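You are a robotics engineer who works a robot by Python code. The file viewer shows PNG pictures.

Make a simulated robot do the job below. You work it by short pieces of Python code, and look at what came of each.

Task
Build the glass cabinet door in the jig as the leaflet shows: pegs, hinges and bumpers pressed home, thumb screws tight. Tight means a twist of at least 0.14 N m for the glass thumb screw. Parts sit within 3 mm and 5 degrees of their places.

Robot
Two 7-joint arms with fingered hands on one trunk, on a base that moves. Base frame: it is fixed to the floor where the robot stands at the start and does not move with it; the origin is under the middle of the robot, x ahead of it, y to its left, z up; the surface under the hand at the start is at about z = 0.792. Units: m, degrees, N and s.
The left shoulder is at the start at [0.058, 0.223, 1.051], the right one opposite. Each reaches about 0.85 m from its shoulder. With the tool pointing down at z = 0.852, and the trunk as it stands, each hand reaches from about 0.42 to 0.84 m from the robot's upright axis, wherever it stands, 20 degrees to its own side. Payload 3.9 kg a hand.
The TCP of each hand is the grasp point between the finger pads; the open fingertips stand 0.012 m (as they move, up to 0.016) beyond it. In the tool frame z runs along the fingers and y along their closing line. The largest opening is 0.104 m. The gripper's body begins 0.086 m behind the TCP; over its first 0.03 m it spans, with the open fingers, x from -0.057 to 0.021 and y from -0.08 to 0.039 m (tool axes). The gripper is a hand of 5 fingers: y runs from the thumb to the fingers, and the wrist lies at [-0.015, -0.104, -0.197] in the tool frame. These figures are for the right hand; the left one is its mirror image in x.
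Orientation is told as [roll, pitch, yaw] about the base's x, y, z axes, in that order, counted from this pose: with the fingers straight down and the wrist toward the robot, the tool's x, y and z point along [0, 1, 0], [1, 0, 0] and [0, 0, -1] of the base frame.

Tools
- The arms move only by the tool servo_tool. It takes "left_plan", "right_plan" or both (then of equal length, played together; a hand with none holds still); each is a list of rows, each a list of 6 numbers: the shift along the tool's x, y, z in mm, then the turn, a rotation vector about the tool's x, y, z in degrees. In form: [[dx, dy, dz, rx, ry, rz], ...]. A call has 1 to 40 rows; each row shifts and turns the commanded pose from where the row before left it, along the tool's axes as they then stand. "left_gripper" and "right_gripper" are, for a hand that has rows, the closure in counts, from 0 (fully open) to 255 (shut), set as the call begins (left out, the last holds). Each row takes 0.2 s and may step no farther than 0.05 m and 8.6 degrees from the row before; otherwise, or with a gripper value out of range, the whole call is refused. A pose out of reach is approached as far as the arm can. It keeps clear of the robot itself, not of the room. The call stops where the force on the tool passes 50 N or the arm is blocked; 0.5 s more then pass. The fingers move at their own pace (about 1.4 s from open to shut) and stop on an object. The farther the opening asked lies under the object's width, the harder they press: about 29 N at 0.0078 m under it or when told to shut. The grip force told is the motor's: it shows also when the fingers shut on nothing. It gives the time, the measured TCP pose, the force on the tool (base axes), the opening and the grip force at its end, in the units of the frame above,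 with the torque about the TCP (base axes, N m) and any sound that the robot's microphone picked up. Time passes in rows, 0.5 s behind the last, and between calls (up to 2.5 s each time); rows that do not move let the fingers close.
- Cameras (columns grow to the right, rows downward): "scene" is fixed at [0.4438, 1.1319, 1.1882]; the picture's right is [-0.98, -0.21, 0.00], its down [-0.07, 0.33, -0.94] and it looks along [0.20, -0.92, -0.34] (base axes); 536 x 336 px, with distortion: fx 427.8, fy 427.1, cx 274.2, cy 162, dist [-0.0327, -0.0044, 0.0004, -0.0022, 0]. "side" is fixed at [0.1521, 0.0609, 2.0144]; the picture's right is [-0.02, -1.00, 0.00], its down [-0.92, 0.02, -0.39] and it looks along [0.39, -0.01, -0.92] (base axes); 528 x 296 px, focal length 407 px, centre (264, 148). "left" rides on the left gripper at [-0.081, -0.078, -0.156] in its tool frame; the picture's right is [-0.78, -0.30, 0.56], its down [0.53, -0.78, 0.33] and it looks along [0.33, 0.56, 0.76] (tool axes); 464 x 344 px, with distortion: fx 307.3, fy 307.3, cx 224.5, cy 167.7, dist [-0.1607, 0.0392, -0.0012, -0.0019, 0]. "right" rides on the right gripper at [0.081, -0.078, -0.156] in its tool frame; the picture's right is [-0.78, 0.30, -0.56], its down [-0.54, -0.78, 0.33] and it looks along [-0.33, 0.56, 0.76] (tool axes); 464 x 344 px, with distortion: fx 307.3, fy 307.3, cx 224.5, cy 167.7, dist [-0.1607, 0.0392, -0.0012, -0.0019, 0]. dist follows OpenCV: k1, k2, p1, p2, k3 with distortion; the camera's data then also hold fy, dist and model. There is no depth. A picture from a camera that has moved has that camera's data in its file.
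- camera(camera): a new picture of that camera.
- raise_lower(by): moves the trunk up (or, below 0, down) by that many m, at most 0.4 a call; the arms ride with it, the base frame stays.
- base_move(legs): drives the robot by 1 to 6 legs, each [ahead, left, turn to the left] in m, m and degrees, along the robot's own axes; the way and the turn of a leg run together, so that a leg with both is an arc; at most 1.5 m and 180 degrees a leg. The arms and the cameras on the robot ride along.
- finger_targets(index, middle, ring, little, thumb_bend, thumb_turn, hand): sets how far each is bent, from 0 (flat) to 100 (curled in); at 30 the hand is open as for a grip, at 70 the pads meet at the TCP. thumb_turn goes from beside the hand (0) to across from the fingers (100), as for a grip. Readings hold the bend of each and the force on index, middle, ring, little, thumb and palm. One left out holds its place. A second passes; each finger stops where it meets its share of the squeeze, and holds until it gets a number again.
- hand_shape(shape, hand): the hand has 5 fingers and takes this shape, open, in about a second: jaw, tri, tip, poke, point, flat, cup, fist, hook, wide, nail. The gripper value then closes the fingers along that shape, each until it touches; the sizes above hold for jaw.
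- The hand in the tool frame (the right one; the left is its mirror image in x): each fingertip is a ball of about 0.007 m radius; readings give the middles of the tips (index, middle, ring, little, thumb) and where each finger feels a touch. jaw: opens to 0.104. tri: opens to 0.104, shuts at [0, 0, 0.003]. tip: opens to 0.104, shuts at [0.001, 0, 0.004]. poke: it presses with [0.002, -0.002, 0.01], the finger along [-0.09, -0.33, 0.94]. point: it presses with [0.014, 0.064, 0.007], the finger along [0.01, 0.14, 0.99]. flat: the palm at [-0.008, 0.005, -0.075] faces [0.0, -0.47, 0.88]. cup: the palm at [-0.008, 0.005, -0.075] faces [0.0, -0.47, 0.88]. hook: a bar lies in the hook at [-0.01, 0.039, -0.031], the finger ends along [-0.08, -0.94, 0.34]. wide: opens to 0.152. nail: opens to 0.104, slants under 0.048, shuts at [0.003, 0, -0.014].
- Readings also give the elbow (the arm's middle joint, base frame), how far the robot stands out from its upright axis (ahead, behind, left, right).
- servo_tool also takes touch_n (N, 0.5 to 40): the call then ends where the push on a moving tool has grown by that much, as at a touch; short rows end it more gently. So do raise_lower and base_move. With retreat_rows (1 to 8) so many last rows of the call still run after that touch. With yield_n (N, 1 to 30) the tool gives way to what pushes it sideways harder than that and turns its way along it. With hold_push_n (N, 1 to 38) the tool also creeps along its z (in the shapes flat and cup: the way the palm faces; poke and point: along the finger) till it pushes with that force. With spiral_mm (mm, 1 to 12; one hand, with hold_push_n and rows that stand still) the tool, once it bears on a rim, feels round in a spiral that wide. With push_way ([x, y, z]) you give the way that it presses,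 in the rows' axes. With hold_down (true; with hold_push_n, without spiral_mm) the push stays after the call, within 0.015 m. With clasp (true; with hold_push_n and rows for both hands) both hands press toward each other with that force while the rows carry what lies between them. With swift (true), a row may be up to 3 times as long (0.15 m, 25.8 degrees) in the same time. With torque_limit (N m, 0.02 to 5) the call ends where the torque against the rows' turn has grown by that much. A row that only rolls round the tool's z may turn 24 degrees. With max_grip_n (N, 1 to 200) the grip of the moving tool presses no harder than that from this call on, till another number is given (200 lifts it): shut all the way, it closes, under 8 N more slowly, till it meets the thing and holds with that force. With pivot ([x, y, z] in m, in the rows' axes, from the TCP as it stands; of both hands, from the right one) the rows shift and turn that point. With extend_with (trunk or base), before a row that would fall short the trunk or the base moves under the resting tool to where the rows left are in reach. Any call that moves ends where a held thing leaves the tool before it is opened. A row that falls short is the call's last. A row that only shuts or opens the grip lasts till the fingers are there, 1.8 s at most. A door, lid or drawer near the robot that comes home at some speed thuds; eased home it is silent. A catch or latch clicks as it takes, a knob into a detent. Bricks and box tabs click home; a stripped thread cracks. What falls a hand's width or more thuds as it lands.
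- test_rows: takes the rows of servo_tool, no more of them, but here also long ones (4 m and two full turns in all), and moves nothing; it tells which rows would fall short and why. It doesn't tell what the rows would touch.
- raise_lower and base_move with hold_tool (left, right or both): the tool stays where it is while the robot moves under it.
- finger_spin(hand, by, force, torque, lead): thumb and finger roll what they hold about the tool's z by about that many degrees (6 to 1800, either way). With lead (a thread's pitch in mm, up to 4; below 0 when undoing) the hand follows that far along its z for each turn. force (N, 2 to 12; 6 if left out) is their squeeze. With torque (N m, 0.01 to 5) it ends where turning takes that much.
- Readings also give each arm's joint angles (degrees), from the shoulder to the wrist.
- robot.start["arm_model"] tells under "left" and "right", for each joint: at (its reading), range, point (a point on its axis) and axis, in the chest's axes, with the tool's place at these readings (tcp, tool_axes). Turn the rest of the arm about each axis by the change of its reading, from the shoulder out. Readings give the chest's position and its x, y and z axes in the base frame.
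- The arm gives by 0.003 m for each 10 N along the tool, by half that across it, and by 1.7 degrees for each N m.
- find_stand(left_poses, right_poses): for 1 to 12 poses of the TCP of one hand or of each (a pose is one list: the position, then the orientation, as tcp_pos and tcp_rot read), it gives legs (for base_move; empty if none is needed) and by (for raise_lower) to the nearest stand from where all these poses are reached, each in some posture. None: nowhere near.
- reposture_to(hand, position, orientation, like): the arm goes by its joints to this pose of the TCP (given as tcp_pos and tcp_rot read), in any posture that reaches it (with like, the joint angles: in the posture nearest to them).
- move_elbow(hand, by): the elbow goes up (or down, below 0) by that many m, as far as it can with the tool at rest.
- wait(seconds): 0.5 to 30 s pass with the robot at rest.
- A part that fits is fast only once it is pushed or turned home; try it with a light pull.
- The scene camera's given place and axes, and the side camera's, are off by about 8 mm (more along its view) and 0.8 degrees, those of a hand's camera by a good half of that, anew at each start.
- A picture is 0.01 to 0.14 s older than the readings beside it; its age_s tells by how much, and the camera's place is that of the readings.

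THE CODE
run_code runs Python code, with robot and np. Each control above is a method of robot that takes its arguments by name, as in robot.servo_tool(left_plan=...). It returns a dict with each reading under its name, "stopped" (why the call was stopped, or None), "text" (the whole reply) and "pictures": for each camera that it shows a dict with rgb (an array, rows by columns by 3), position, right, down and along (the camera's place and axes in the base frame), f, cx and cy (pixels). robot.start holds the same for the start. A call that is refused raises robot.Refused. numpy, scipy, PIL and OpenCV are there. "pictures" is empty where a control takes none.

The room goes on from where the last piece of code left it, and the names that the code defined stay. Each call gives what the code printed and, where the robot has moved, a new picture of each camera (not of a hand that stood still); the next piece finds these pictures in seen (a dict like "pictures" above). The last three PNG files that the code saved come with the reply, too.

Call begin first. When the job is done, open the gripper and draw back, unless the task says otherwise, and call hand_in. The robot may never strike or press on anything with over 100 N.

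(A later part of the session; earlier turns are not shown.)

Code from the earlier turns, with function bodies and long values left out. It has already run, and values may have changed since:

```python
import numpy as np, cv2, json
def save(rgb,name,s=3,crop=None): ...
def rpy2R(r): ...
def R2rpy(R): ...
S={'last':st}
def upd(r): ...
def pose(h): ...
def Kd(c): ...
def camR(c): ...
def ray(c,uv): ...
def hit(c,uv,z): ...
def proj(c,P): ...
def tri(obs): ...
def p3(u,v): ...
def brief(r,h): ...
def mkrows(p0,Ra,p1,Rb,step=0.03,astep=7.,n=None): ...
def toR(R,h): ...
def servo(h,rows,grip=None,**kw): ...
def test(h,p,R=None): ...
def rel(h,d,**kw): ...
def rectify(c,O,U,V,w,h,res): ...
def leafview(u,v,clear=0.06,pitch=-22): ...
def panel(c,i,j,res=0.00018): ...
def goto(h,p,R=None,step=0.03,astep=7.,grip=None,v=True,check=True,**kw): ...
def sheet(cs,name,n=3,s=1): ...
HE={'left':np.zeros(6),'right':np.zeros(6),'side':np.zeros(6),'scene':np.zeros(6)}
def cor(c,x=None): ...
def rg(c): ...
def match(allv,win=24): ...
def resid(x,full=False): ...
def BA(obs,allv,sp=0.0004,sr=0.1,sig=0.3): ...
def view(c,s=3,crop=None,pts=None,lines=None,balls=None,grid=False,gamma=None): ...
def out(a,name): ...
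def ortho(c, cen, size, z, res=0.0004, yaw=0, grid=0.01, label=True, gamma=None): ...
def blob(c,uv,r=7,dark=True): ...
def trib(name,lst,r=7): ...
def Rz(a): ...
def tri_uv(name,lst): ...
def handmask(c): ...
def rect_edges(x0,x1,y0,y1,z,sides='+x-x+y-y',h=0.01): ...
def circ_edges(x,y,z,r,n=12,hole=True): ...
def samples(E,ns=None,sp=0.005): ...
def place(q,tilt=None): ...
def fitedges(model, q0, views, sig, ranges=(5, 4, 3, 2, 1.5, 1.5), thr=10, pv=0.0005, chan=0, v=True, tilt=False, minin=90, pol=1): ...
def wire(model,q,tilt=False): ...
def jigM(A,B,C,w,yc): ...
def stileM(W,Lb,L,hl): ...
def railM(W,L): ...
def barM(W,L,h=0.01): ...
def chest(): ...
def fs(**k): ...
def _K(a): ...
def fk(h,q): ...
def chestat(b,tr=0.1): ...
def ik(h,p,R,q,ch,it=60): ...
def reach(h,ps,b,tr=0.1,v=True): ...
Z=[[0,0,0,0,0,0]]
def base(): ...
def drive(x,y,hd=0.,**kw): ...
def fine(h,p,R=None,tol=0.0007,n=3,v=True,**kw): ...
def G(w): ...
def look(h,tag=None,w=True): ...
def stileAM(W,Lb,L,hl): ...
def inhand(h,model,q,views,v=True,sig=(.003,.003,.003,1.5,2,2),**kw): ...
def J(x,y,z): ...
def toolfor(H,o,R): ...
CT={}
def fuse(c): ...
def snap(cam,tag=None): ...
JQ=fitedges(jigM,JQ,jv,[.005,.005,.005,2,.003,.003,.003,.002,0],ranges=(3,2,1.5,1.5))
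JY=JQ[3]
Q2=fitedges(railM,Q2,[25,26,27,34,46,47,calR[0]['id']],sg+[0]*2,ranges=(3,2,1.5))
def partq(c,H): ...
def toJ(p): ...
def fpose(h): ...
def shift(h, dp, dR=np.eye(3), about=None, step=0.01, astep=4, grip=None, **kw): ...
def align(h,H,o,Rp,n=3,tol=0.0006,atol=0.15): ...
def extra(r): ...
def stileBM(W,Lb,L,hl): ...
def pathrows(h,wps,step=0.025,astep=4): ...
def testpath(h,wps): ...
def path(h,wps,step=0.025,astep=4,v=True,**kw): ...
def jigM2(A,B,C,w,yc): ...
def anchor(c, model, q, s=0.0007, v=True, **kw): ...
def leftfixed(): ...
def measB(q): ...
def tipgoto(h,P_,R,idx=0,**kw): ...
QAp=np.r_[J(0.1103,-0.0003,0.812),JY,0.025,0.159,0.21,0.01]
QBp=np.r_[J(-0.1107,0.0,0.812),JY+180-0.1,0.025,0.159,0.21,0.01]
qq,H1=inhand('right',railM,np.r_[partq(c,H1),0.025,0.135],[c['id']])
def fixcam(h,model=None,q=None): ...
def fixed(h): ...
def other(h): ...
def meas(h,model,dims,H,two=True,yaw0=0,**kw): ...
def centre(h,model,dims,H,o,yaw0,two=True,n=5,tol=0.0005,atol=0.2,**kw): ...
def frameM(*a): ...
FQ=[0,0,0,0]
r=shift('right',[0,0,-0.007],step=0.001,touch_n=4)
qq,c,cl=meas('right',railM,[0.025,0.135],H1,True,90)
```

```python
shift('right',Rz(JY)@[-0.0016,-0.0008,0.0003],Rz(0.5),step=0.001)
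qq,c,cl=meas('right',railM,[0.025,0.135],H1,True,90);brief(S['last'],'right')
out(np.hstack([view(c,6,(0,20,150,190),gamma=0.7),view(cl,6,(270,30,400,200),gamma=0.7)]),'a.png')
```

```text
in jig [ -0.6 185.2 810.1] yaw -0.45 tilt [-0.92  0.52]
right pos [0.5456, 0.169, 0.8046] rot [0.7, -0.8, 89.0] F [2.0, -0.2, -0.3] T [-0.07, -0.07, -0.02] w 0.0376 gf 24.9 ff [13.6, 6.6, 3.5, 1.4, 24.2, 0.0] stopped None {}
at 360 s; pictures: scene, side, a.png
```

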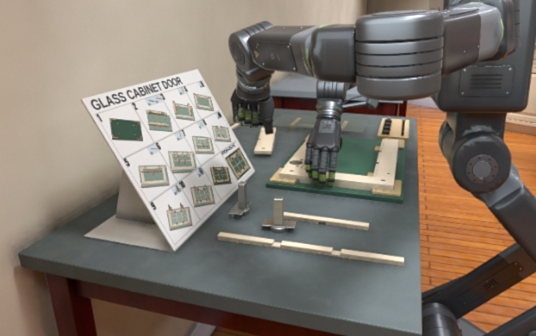

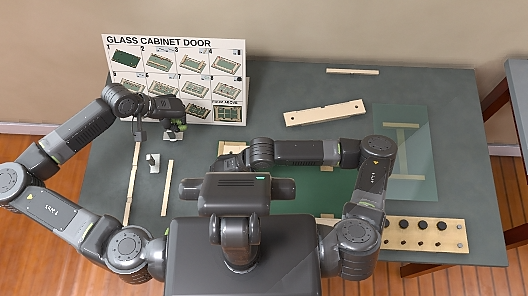

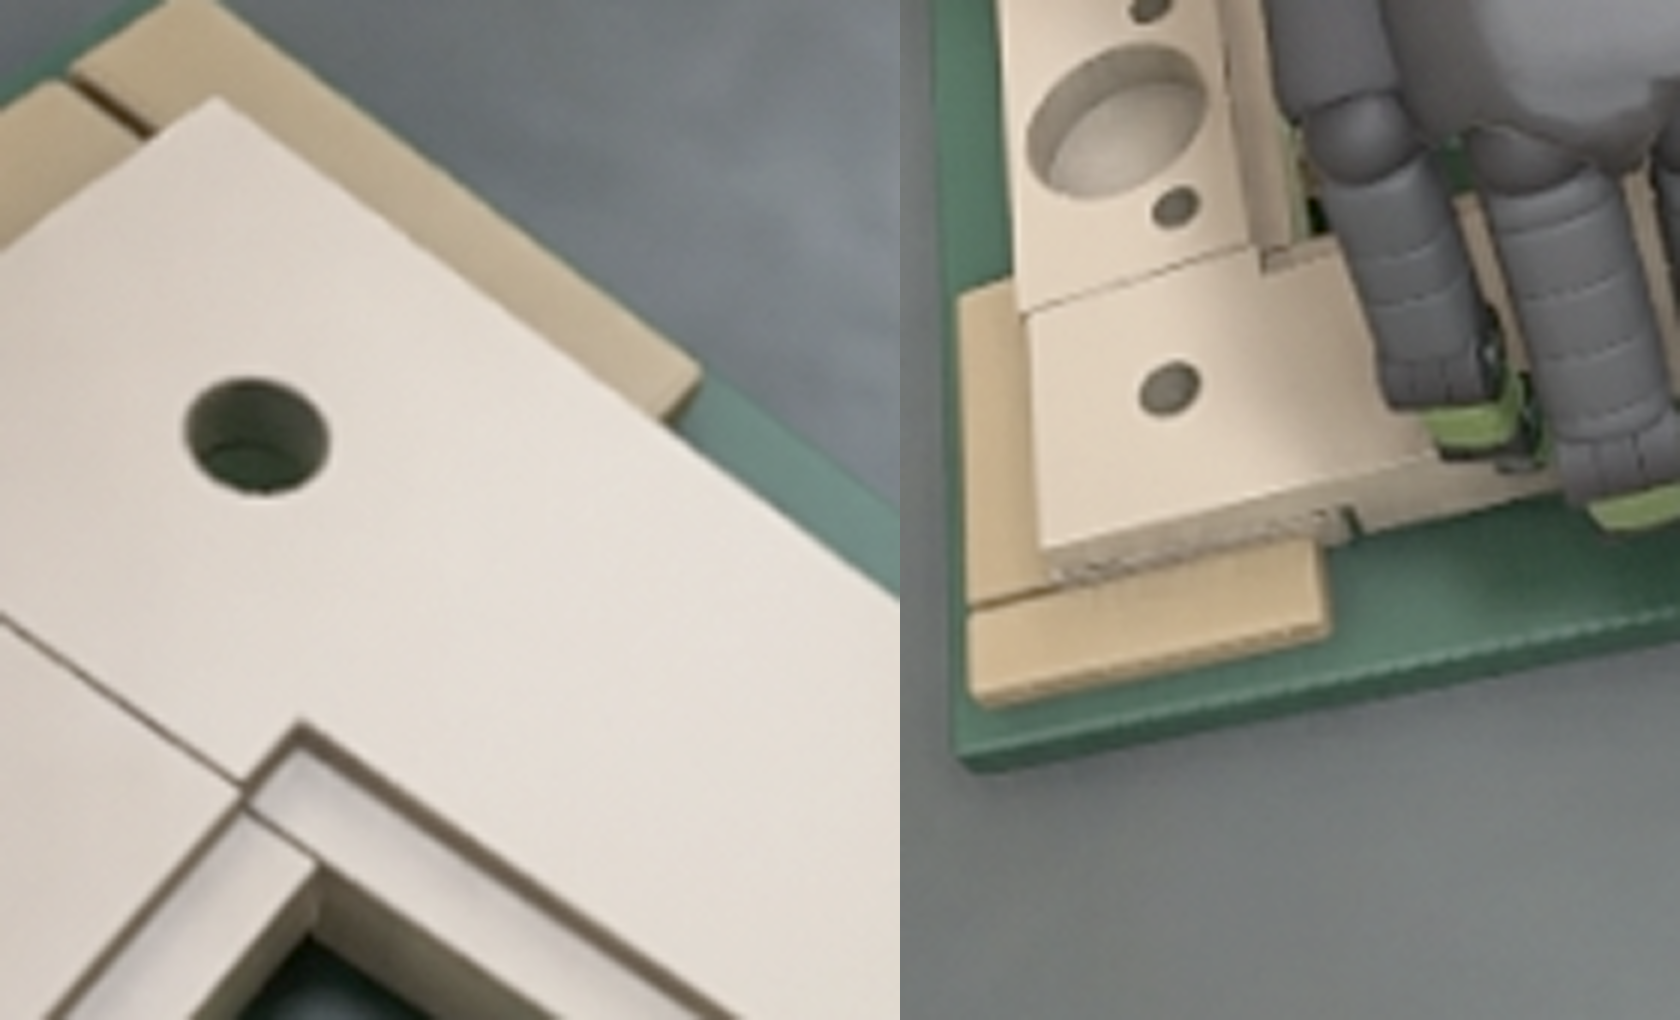

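```python
r=servo('right',Z*2,G(0.068));shift('right',[0,0,0.07],step=0.012)
path('left',[([0.66,0.42,1.0],[0,0,-40])],astep=6,v=False)
gp=np.array([Q2[0],Q2[1],0])+Rz(10.1)@[0.001,-0.019,0];print(gp)
r=path('right',[([0.70,-0.10,0.90],[0,0,30]),([gp[0],gp[1],0.86],[0,0,10.1])],astep=6,v=False)
c=look('right');Q2=fitedges(railM,Q2,[c['id'],25,34],[.003,.003,0,1,0,0],ranges=(3,2,1.5))
gp=np.array([Q2[0],Q2[1],0])+Rz(10.1)@[0.001,-0.019,0]
fine('right',[gp[0],gp[1],0.818],[0,0,10.1],tol=0.0012)
r=goto('right',[gp[0],gp[1],0.794],[0,0,10.1],step=0.004,touch_n=4)
if not r['stopped']:
    r=servo('right',Z*6,255,max_grip_n=25);brief(r,'right');print(r['right_touch'])
    r=shift('right',[0,0,0.012],step=0.005);r=shift('right',[0,0,0.04],step=0.01);brief(r,'right')
    c=look('right');print(S['last']['right_mean force'])
    qq,H2=inhand('right',railM,np.r_[c['tp']+Rz(10.1)@[-0.002,0.019,0.006],189,0,0,0.025,0.135],[c['id']],ranges=(8,6,4,3,2,1.5));print(H2)
    out(view(c,3,lines=wire(railM,qq,True)),'a.png')
```

```text
[ 0.789  -0.1698  0.    ]
fit [  0.7842  -0.1515   0.7987 190.1195   0.0251   0.1352] n [75, 114, 118] med 0.09 offs [0.5 0.2 0.3]
right pos [0.7883, -0.1699, 0.8172] rot [0.0, 0.0, 10.3] F [-0.7, -0.2, -0.3] T [0.02, 0.01, -0.02] w 0.0694 gf 0.1 ff [0.1, 0.1, 0.0, 0.0, 0.0, 0.1] stopped None {}
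right pos [0.7892, -0.1696, 0.7948] rot [0.1, 0.0, 10.3] F [-0.9, -0.7, -0.4] T [-0.01, 0.02, 0.02] w 0.0694 gf 0.1 ff [0.0, 0.0, 0.1, 0.1, 0.0, 0.0] stopped None {}
right pos [0.7891, -0.1697, 0.7948] rot [0.0, 0.0, 10.3] F [1.1, 0.5, -0.4] T [-0.01, 0.05, 0.04] w 0.038 gf 25.0 ff [14.3, 7.8, 3.2, 0.0, 25.4, 0.0] stopped None {}
[[0.0065, 0.0222, 0.0044], [-0.0113, 0.0228, 0.0038], [-0.0279, 0.0218, 0.0001], None, [0.0004, -0.0273, 0.0033]]
right pos [0.789, -0.1709, 0.8465] rot [0.0, 0.0, 10.2] F [0.3, -0.2, -2.0] T [-0.04, 0.0, -0.02] w 0.0373 gf 25.0 ff [13.2, 8.1, 3.7, 0.1, 25.2, 0.0] stopped None {}
[0.31, -0.01, -1.31]
fit [  0.7844  -0.1543   0.8497 189.0991   1.0751  -0.1283   0.025    0.135 ] n [77] med 0.1 offs [0.]
(array([ 0.0175, -0.002 , -0.0035]), array([[ 0.0209, -0.9996,  0.0176],
       [-0.9998, -0.0209,  0.0025],
       [-0.0021, -0.0177, -0.9998]]))
at 379 s; pictures: scene, right, left, side, a.png
```

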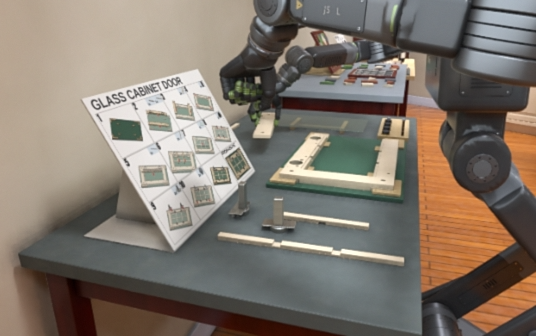

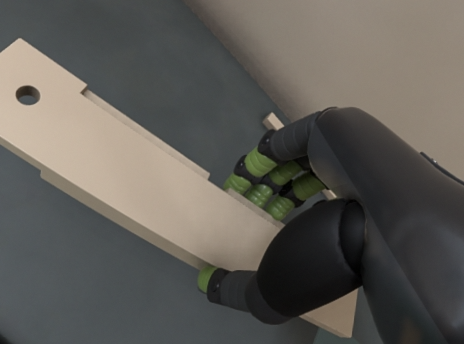

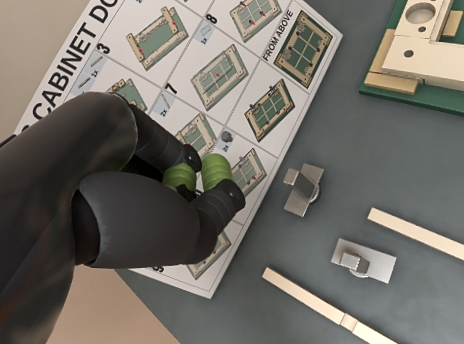

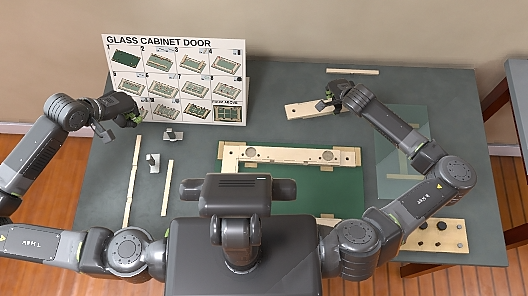

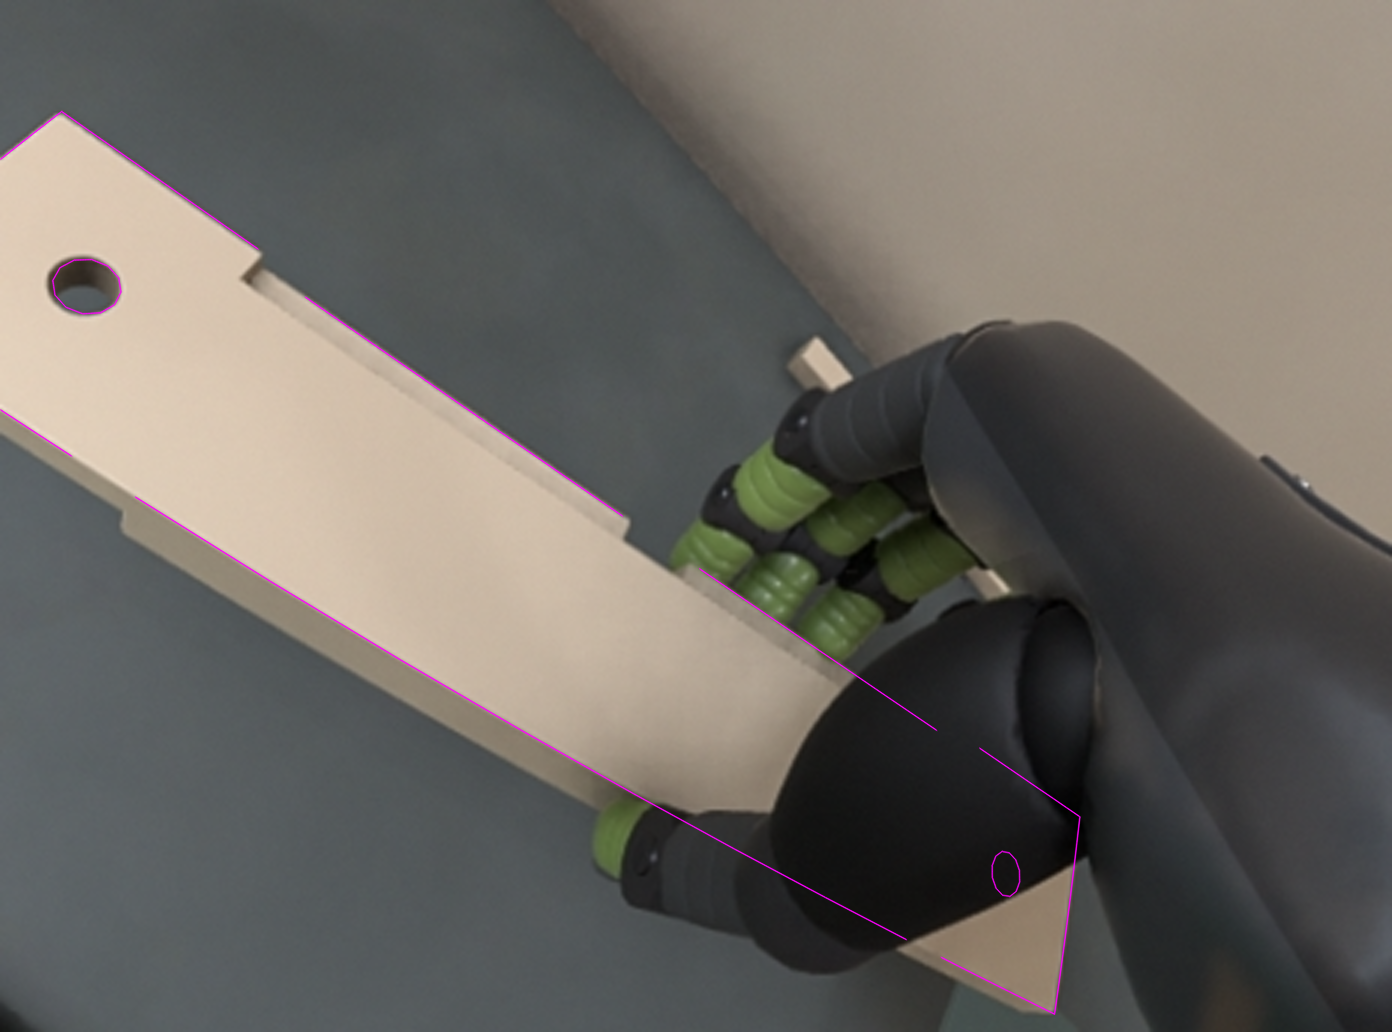

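```python
p,R=toolfor(H2,J(0,-0.1865,0.84),Rz(JY-90))
r=path('right',[([0.72,-0.18,0.87],[0,0,20]),([0.60,-0.2,0.87],[0,0,80])],v=False)
drive(0.17,0.05)
r=path('right',[(p,R)]);print(r['right_joint angles'],r['right_elbow'])
r=path('left',[([0.60,0.15,0.98],[0,0,-55]),([0.68,-0.04,0.93],[0,0,-70])],astep=6)
cl=fixcam('left',frameM,FQ)
c=look('right');qq,H2=inhand('right',railM,np.r_[partq(c,H2),0.025,0.135],[c['id']]);print(H2)
qq,c,cl=centre('right',railM,[0.025,0.135],H2,J(0.0,-0.1865,0.825),-90,n=3,tol=0.0006,atol=0.25)
sheet([view(x,2,lines=wire(railM,qq,True)+wire(stileAM,QAp)+wire(stileBM,QBp)) for x in(c,cl)],'a.png',2)
```

```text
base [0.1698 0.051  0.4   ] None {}
right pos [0.5211, -0.2025, 0.8368] rot [0.8, -0.4, 87.0] F [0.5, 0.7, -1.6] T [0.0, -0.07, 0.04] w 0.0371 gf 25.1 ff [13.6, 8.1, 3.1, 0.1, 24.7, 0.1] stopped None {}
[54.5, 72.6, -69.2, 111.9, 106.7, -57.5, -60.3] [0.2909, -0.4769, 1.0939]
left pos [0.6808, -0.0372, 0.929] rot [0.0, 0.1, -70.1] F [0.0, 0.0, -1.0] T [0.03, -0.02, 0.0] w 0.0002 gf 0.0 ff [0.0, 0.1, 0.0, 0.0, 0.0, 0.0] stopped None {}
  anchor left [-0.6 -1.8  0.7]
fit [  0.5043  -0.2044   0.8392 -94.7722   0.8503   0.1521   0.025    0.135 ] n [71] med 0.1 offs [0.]
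(array([ 0.018 , -0.0016, -0.003 ]), array([[ 0.0306, -0.9991,  0.0287],
       [-0.9995, -0.0304,  0.0063],
       [-0.0055, -0.0289, -0.9996]]))
  in jig [  -2.8 -187.1  839. ] yaw -1.03 tilt [1.53 0.47]
  in jig [   0.3 -185.4  826.6] yaw 0.02 tilt [-0.   -0.48]
  in jig [   0.5 -186.1  826. ] yaw 0.02 tilt [-0.06  0.2 ]
at 396 s; pictures: scene, right, left, side, a.png
```

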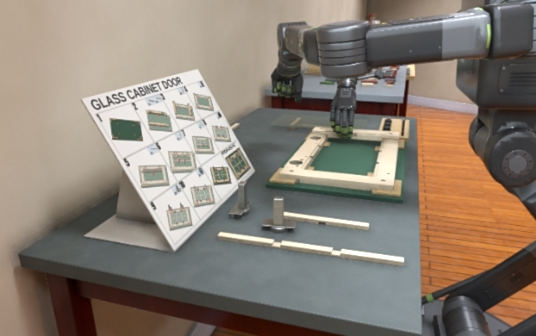

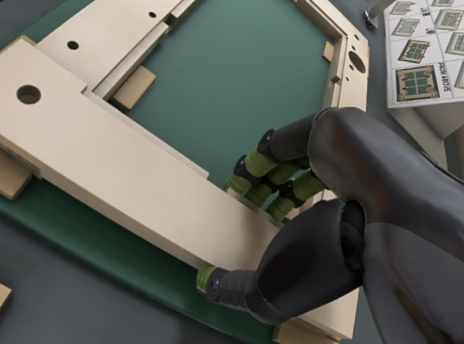

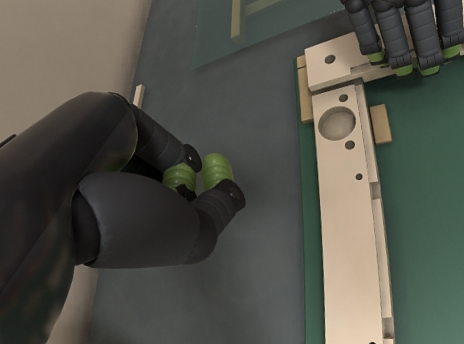

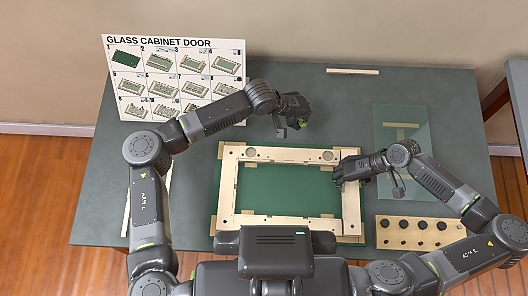

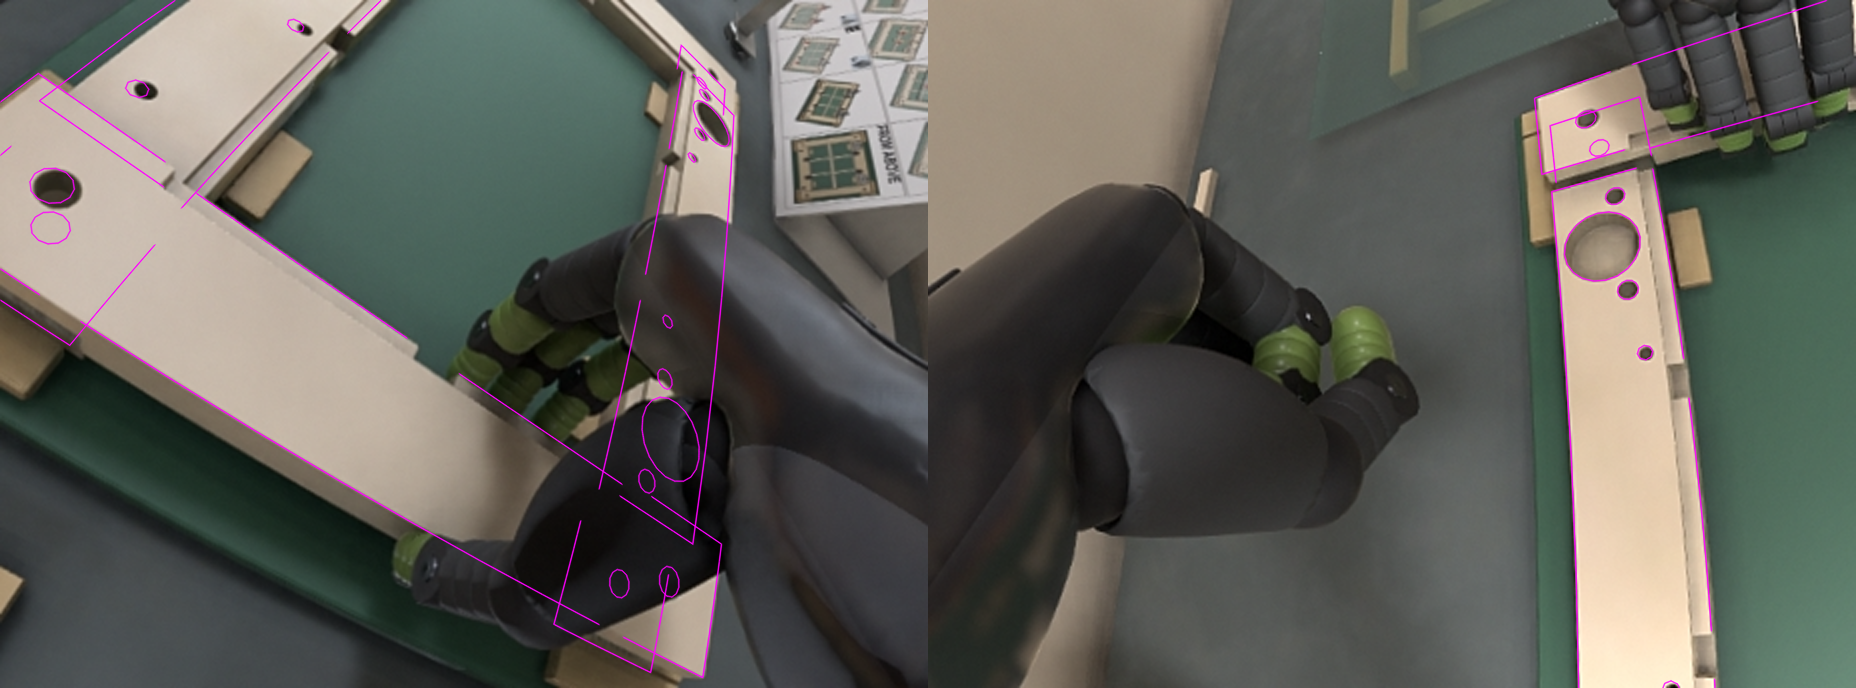

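```python
def stileBM(W,Lb,L,hl):
    E=stileM(W,Lb,L,hl)
    for s in(1,-1): E+=circ_edges(0.0095,s*0.1345,0,0.0032,8)
    return E
def railM(W,L):
    E=rect_edges(-W,W,-0.083,0.083,0,'+x',0.02)+rect_edges(-W,W,-L,L,0,'+y-y',0.01)
    for s in(1,-1):
        E+=rect_edges(-W,W,*sorted([s*0.094,s*L]),0,'+x-x',0.01)+circ_edges(0,s*0.11,0,0.0053)
        E+=rect_edges(-W,W,*sorted([s*0.01,s*0.083]),-0.004,'-x',0.016)
    return E
s4=[.003,.003,0,.3]
a=fitedges(stileBM,QBp,[c['id']],s4+[0]*4,pv=1e-6,ranges=(6,5,3,2,1.5));print('near stile',toJ(a[:3]),a[3]-JY,'end',toJ(place(a)[0]+place(a)[1]@[0,0.185,0]))
a=fitedges(jigM2,JQ,[c['id']],s4+[0]*5,pv=1e-6,ranges=(5,3,2,1.5));print('jig',toJ(a[:3]),a[3]-JY)
a=fitedges(railM,qq,[c['id']],s4+[0]*4,tilt=True,pv=1e-6);print('rail by right',toJ(a[:3]),a[3]-JY)
a=fitedges(railM,qq,[cl['id']],s4+[0]*4,tilt=True,pv=1e-6);print('rail by left',toJ(a[:3]),a[3]-JY)
a=fitedges(stileAM,QAp,[cl['id']],s4+[0]*4,pv=1e-6);print('far stile',toJ(a[:3]),a[3]-JY)
r=shift('right',[0,0,-0.016],step=0.0015,touch_n=4);brief(r,'right')
qq,c,cl=meas('right',railM,[0.025,0.135],H2,True,-90)
out(np.hstack([view(c,6,(0,20,150,190),gamma=0.8),view(cl,6,(280,10,410,180),gamma=0.8)]),'a.png')
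```

```text
fit [  0.4106  -0.0092   0.812  175.984    0.025    0.159    0.21     0.01  ] n [47] med 0.2 offs [0.]
near stile [-0.1079  0.001   0.812 ] 180.00501501299345 end [-0.1079 -0.184   0.812 ]
fit [ 0.5207 -0.0181  0.7985 -3.8586  0.2111  0.1366  0.0833  0.0166  0.12  ] n [31] med 0.17 offs [0.]
jig [ 0.0025 -0.0002  0.7985] 0.16241659566399047
fit [  0.5067  -0.2034   0.826  -94.0086  -0.0626   0.1997   0.025    0.135 ] n [73] med 0.11 offs [0.]
rail by right [ 0.0016 -0.186   0.826 ] -89.98760795349264
fit [  0.5042  -0.2033   0.826  -93.952   -0.0626   0.1997   0.025    0.135 ] n [37] med 0.19 offs [0.]
rail by left [-0.001  -0.1861  0.826 ] -89.9309580992128
fit [ 0.6282 -0.0256  0.812  -3.9706  0.025   0.159   0.21    0.01  ] n [104] med 0.09 offs [0.]
far stile [ 0.1103 -0.0001  0.812 ] 0.050390102794905633
right pos [0.5234, -0.2038, 0.8138] rot [2.6, -0.1, 88.0] F [1.0, -1.1, -1.8] T [0.03, -0.03, -0.03] w 0.0371 gf 24.5 ff [12.9, 9.7, 3.6, 0.1, 26.1, 0.1] stopped stopped in row 10 (right hand): the force on the tool changed by as much as was asked; the commanded pose now lies on the row's line, as far along as the tool got {}
  in jig [  -0.5 -187.3  817. ] yaw 0.5 tilt [-1.56  0.38]
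at 399 s; pictures: scene, right, side, a.png
```

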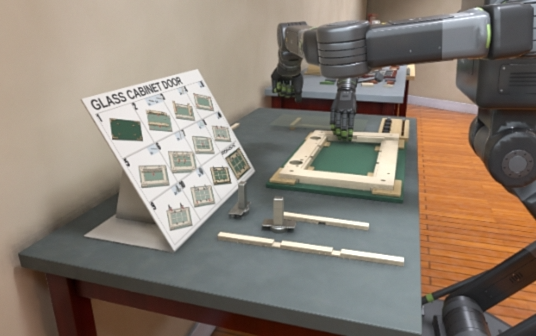

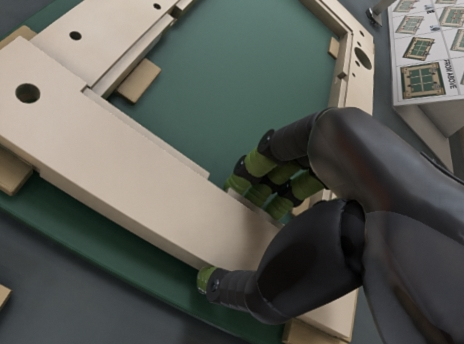

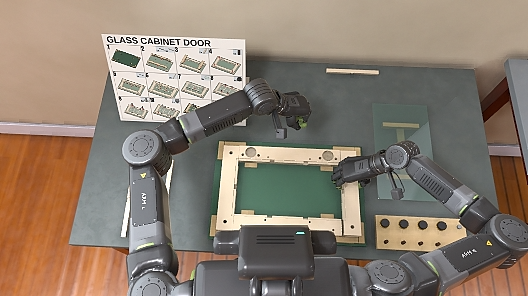

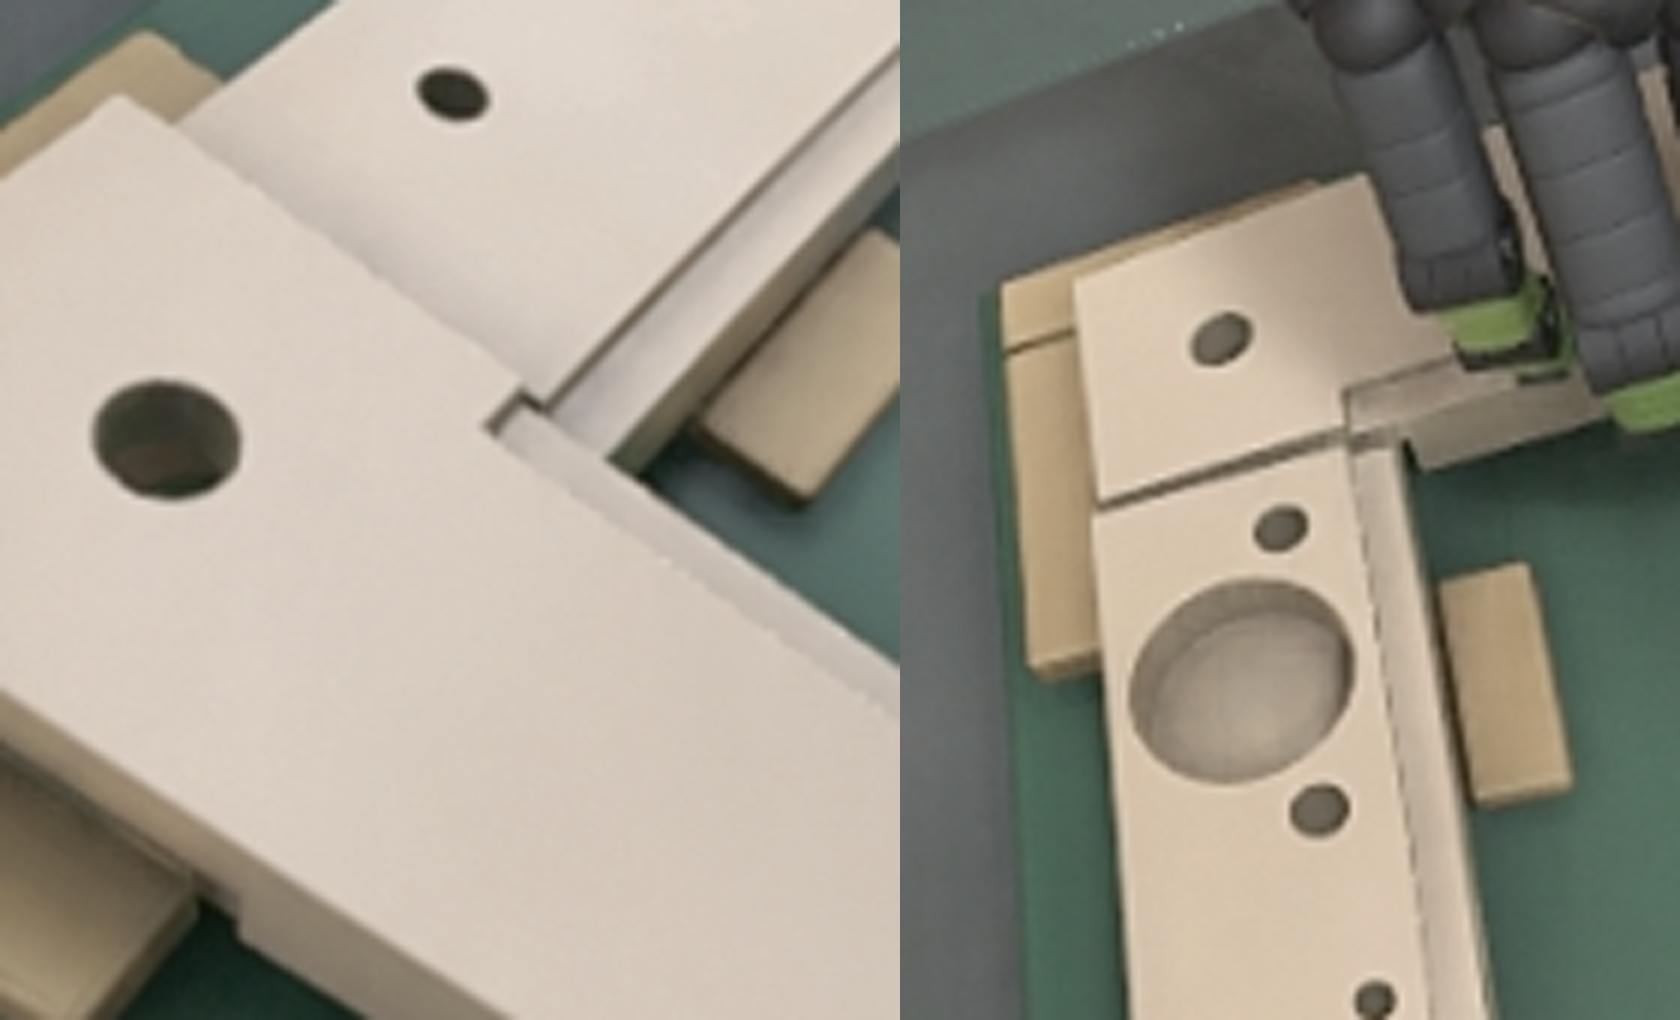

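```python
shift('right',Rz(JY)@[0.0014,0.0,0.0005],Rz(-0.3),step=0.001)
qq,c,cl=meas('right',railM,[0.025,0.135],H2,True,-90)
r=shift('right',[0,0,-0.008],step=0.001,touch_n=4);brief(r,'right')
qq,c,cl=meas('right',railM,[0.025,0.135],H2,True,-90)
out(np.hstack([view(c,6,(0,20,150,190),gamma=0.8),view(cl,6,(280,10,410,180),gamma=0.8)]),'a.png')
```

```text
in jig [   0.7 -186.2  816.3] yaw -0.76 tilt [0.32 0.28]
right pos [0.5261, -0.204, 0.8069] rot [2.6, -0.1, 88.0] F [1.1, 0.0, -1.0] T [-0.01, -0.01, -0.01] w 0.0373 gf 25.1 ff [13.3, 9.5, 3.5, 0.0, 26.1, 0.1] stopped stopped in row 9 (right hand): the force on the tool changed by as much as was asked; the commanded pose now lies on the row's line, as far along as the tool got {}
  in jig [   1.  -186.7  810.8] yaw -0.47 tilt [0.67 0.09]
at 403 s; pictures: scene, right, side, a.png
```

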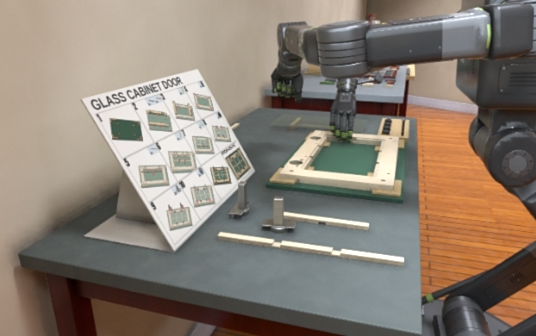

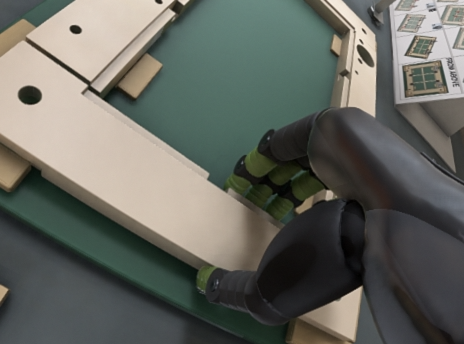

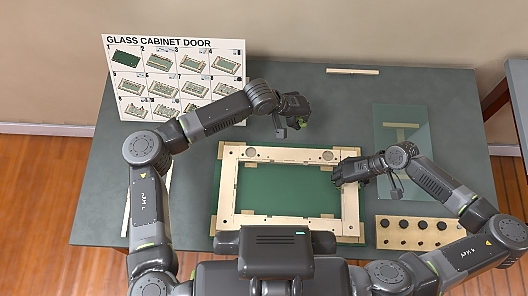

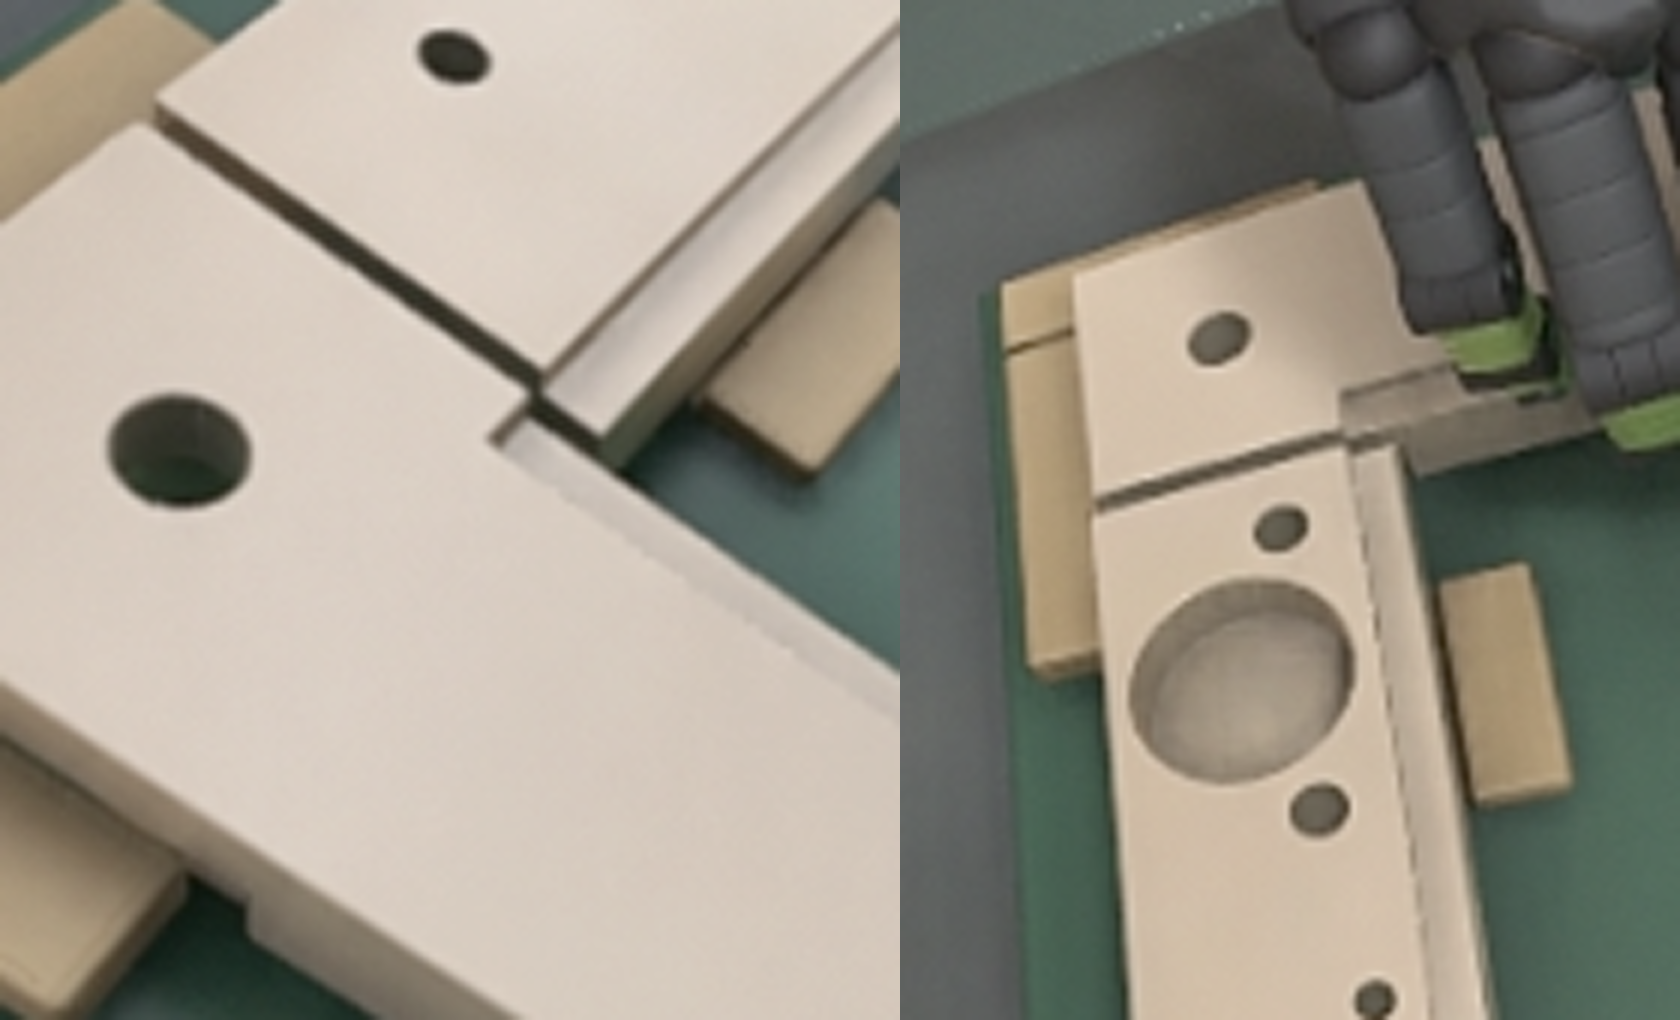

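```python
shift('right',Rz(JY)@[-0.0005,0.0018,0.0002],Rz(0.1),step=0.001)
qq,c,cl=meas('right',railM,[0.025,0.135],H2,True,-90);brief(S['last'],'right')
out(np.hstack([view(c,6,(0,20,150,190),gamma=0.8),view(cl,6,(280,10,410,180),gamma=0.8)]),'a.png')
```

```text
in jig [   0.2 -185.1  811.5] yaw -0.48 tilt [0.66 0.18]
right pos [0.5244, -0.2015, 0.8083] rot [2.6, -0.1, 88.0] F [-0.5, 0.3, -1.0] T [0.01, -0.03, 0.03] w 0.0373 gf 25.0 ff [13.1, 9.6, 3.5, 0.0, 26.0, 0.0] stopped None {}
at 405 s; pictures: scene, side, a.png
```

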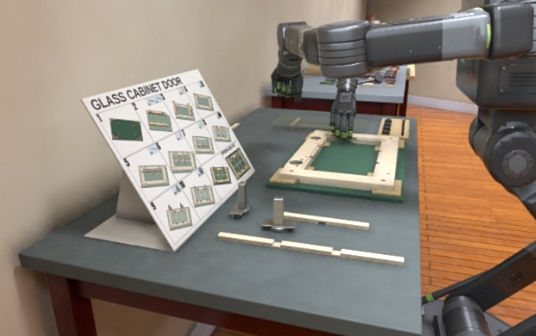

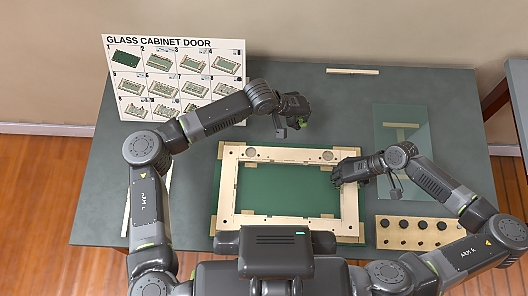

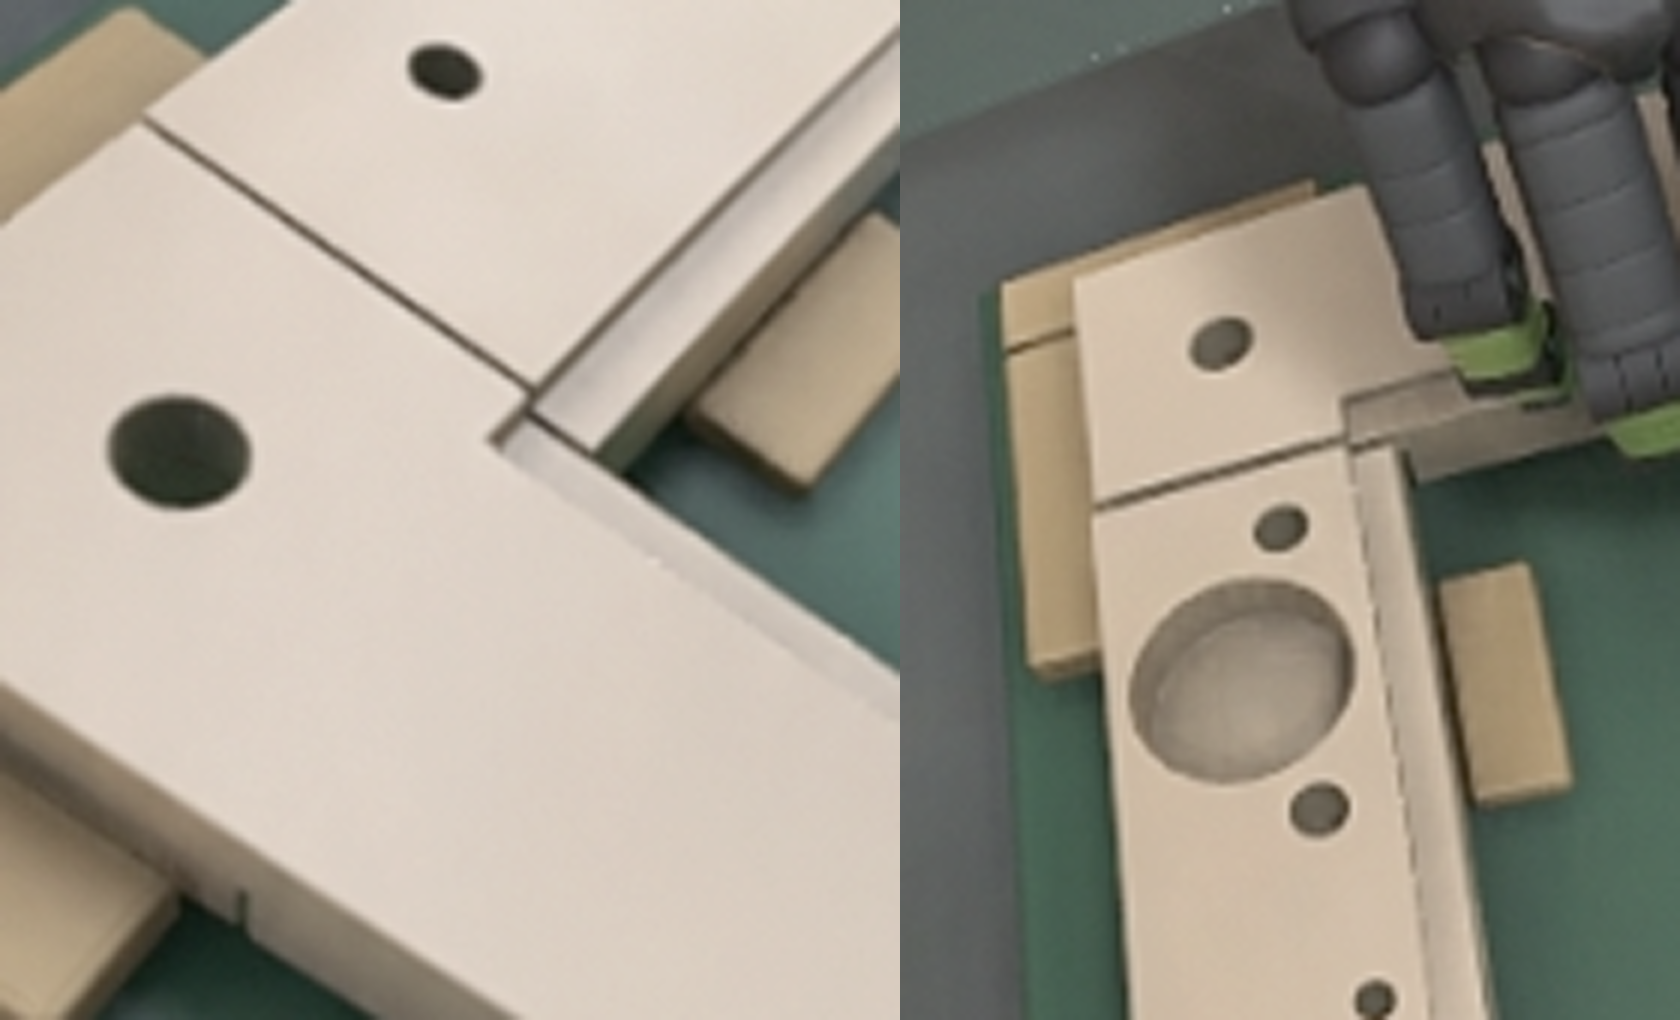

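```python
r=servo('right',Z*2,G(0.066));shift('right',[0,0,0.07],step=0.012)
upd(robot.hand_shape(shape='fist',hand='right'))
def camtcp(h,cp,R):
    R=toR(R,h);d,M=CT[h];return np.array(cp)-R@(d+M@HE[h][:3]),R
def overhole(h,P_,yaw,hgt=0.19,tilt=15,**kw):
    p,R=camtcp(h,np.array(P_)+[0,0,hgt],[tilt if h=='right' else -tilt,0,yaw])
    r=goto(h,p+[0,0,0.02],R,v=False)
    if r is None: return None
    fine(h,p,R,tol=0.0015,v=False);return look(h)
HOLE={'NR':(-0.11,-0.185),'FR':(0.11,-0.185),'NL':(-0.11,0.185),'FL':(0.11,0.185)}
def holeimg(c,k,g=0.55): return ortho(c,J(*HOLE[k],0)[:2],(0.07,0.07),0.812,0.0001,yaw=JY,grid=0,gamma=g)
path('left',[([0.62,0.2,0.95],[0,0,-50])],astep=6,v=False)
HV={}
HV['NR']=overhole('right',J(*HOLE['NR'],0.812),50)
HV['FR']=overhole('right',J(*HOLE['FR'],0.812),40)
HV['FL']=overhole('left',J(*HOLE['FL'],0.812),-80)
HV['NL']=overhole('left',J(*HOLE['NL'],0.812),-70)
sheet([holeimg(HV[k],k) for k in('FL','FR','NL','NR') if HV[k]],'a.png',2)
for k in HV:
    if HV[k]: print(k,toJ(cor(HV[k])['position']))
```

```text
!! off by 4.0 mm 0.3 deg {}
NR [-0.11   -0.1847  1.0021]
FR [ 0.1103 -0.1849  1.0026]
FL [0.1089 0.1837 1.0018]
NL [-0.1093  0.1861  1.0009]
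at 432 s; pictures: scene, right, left, side, a.png
```

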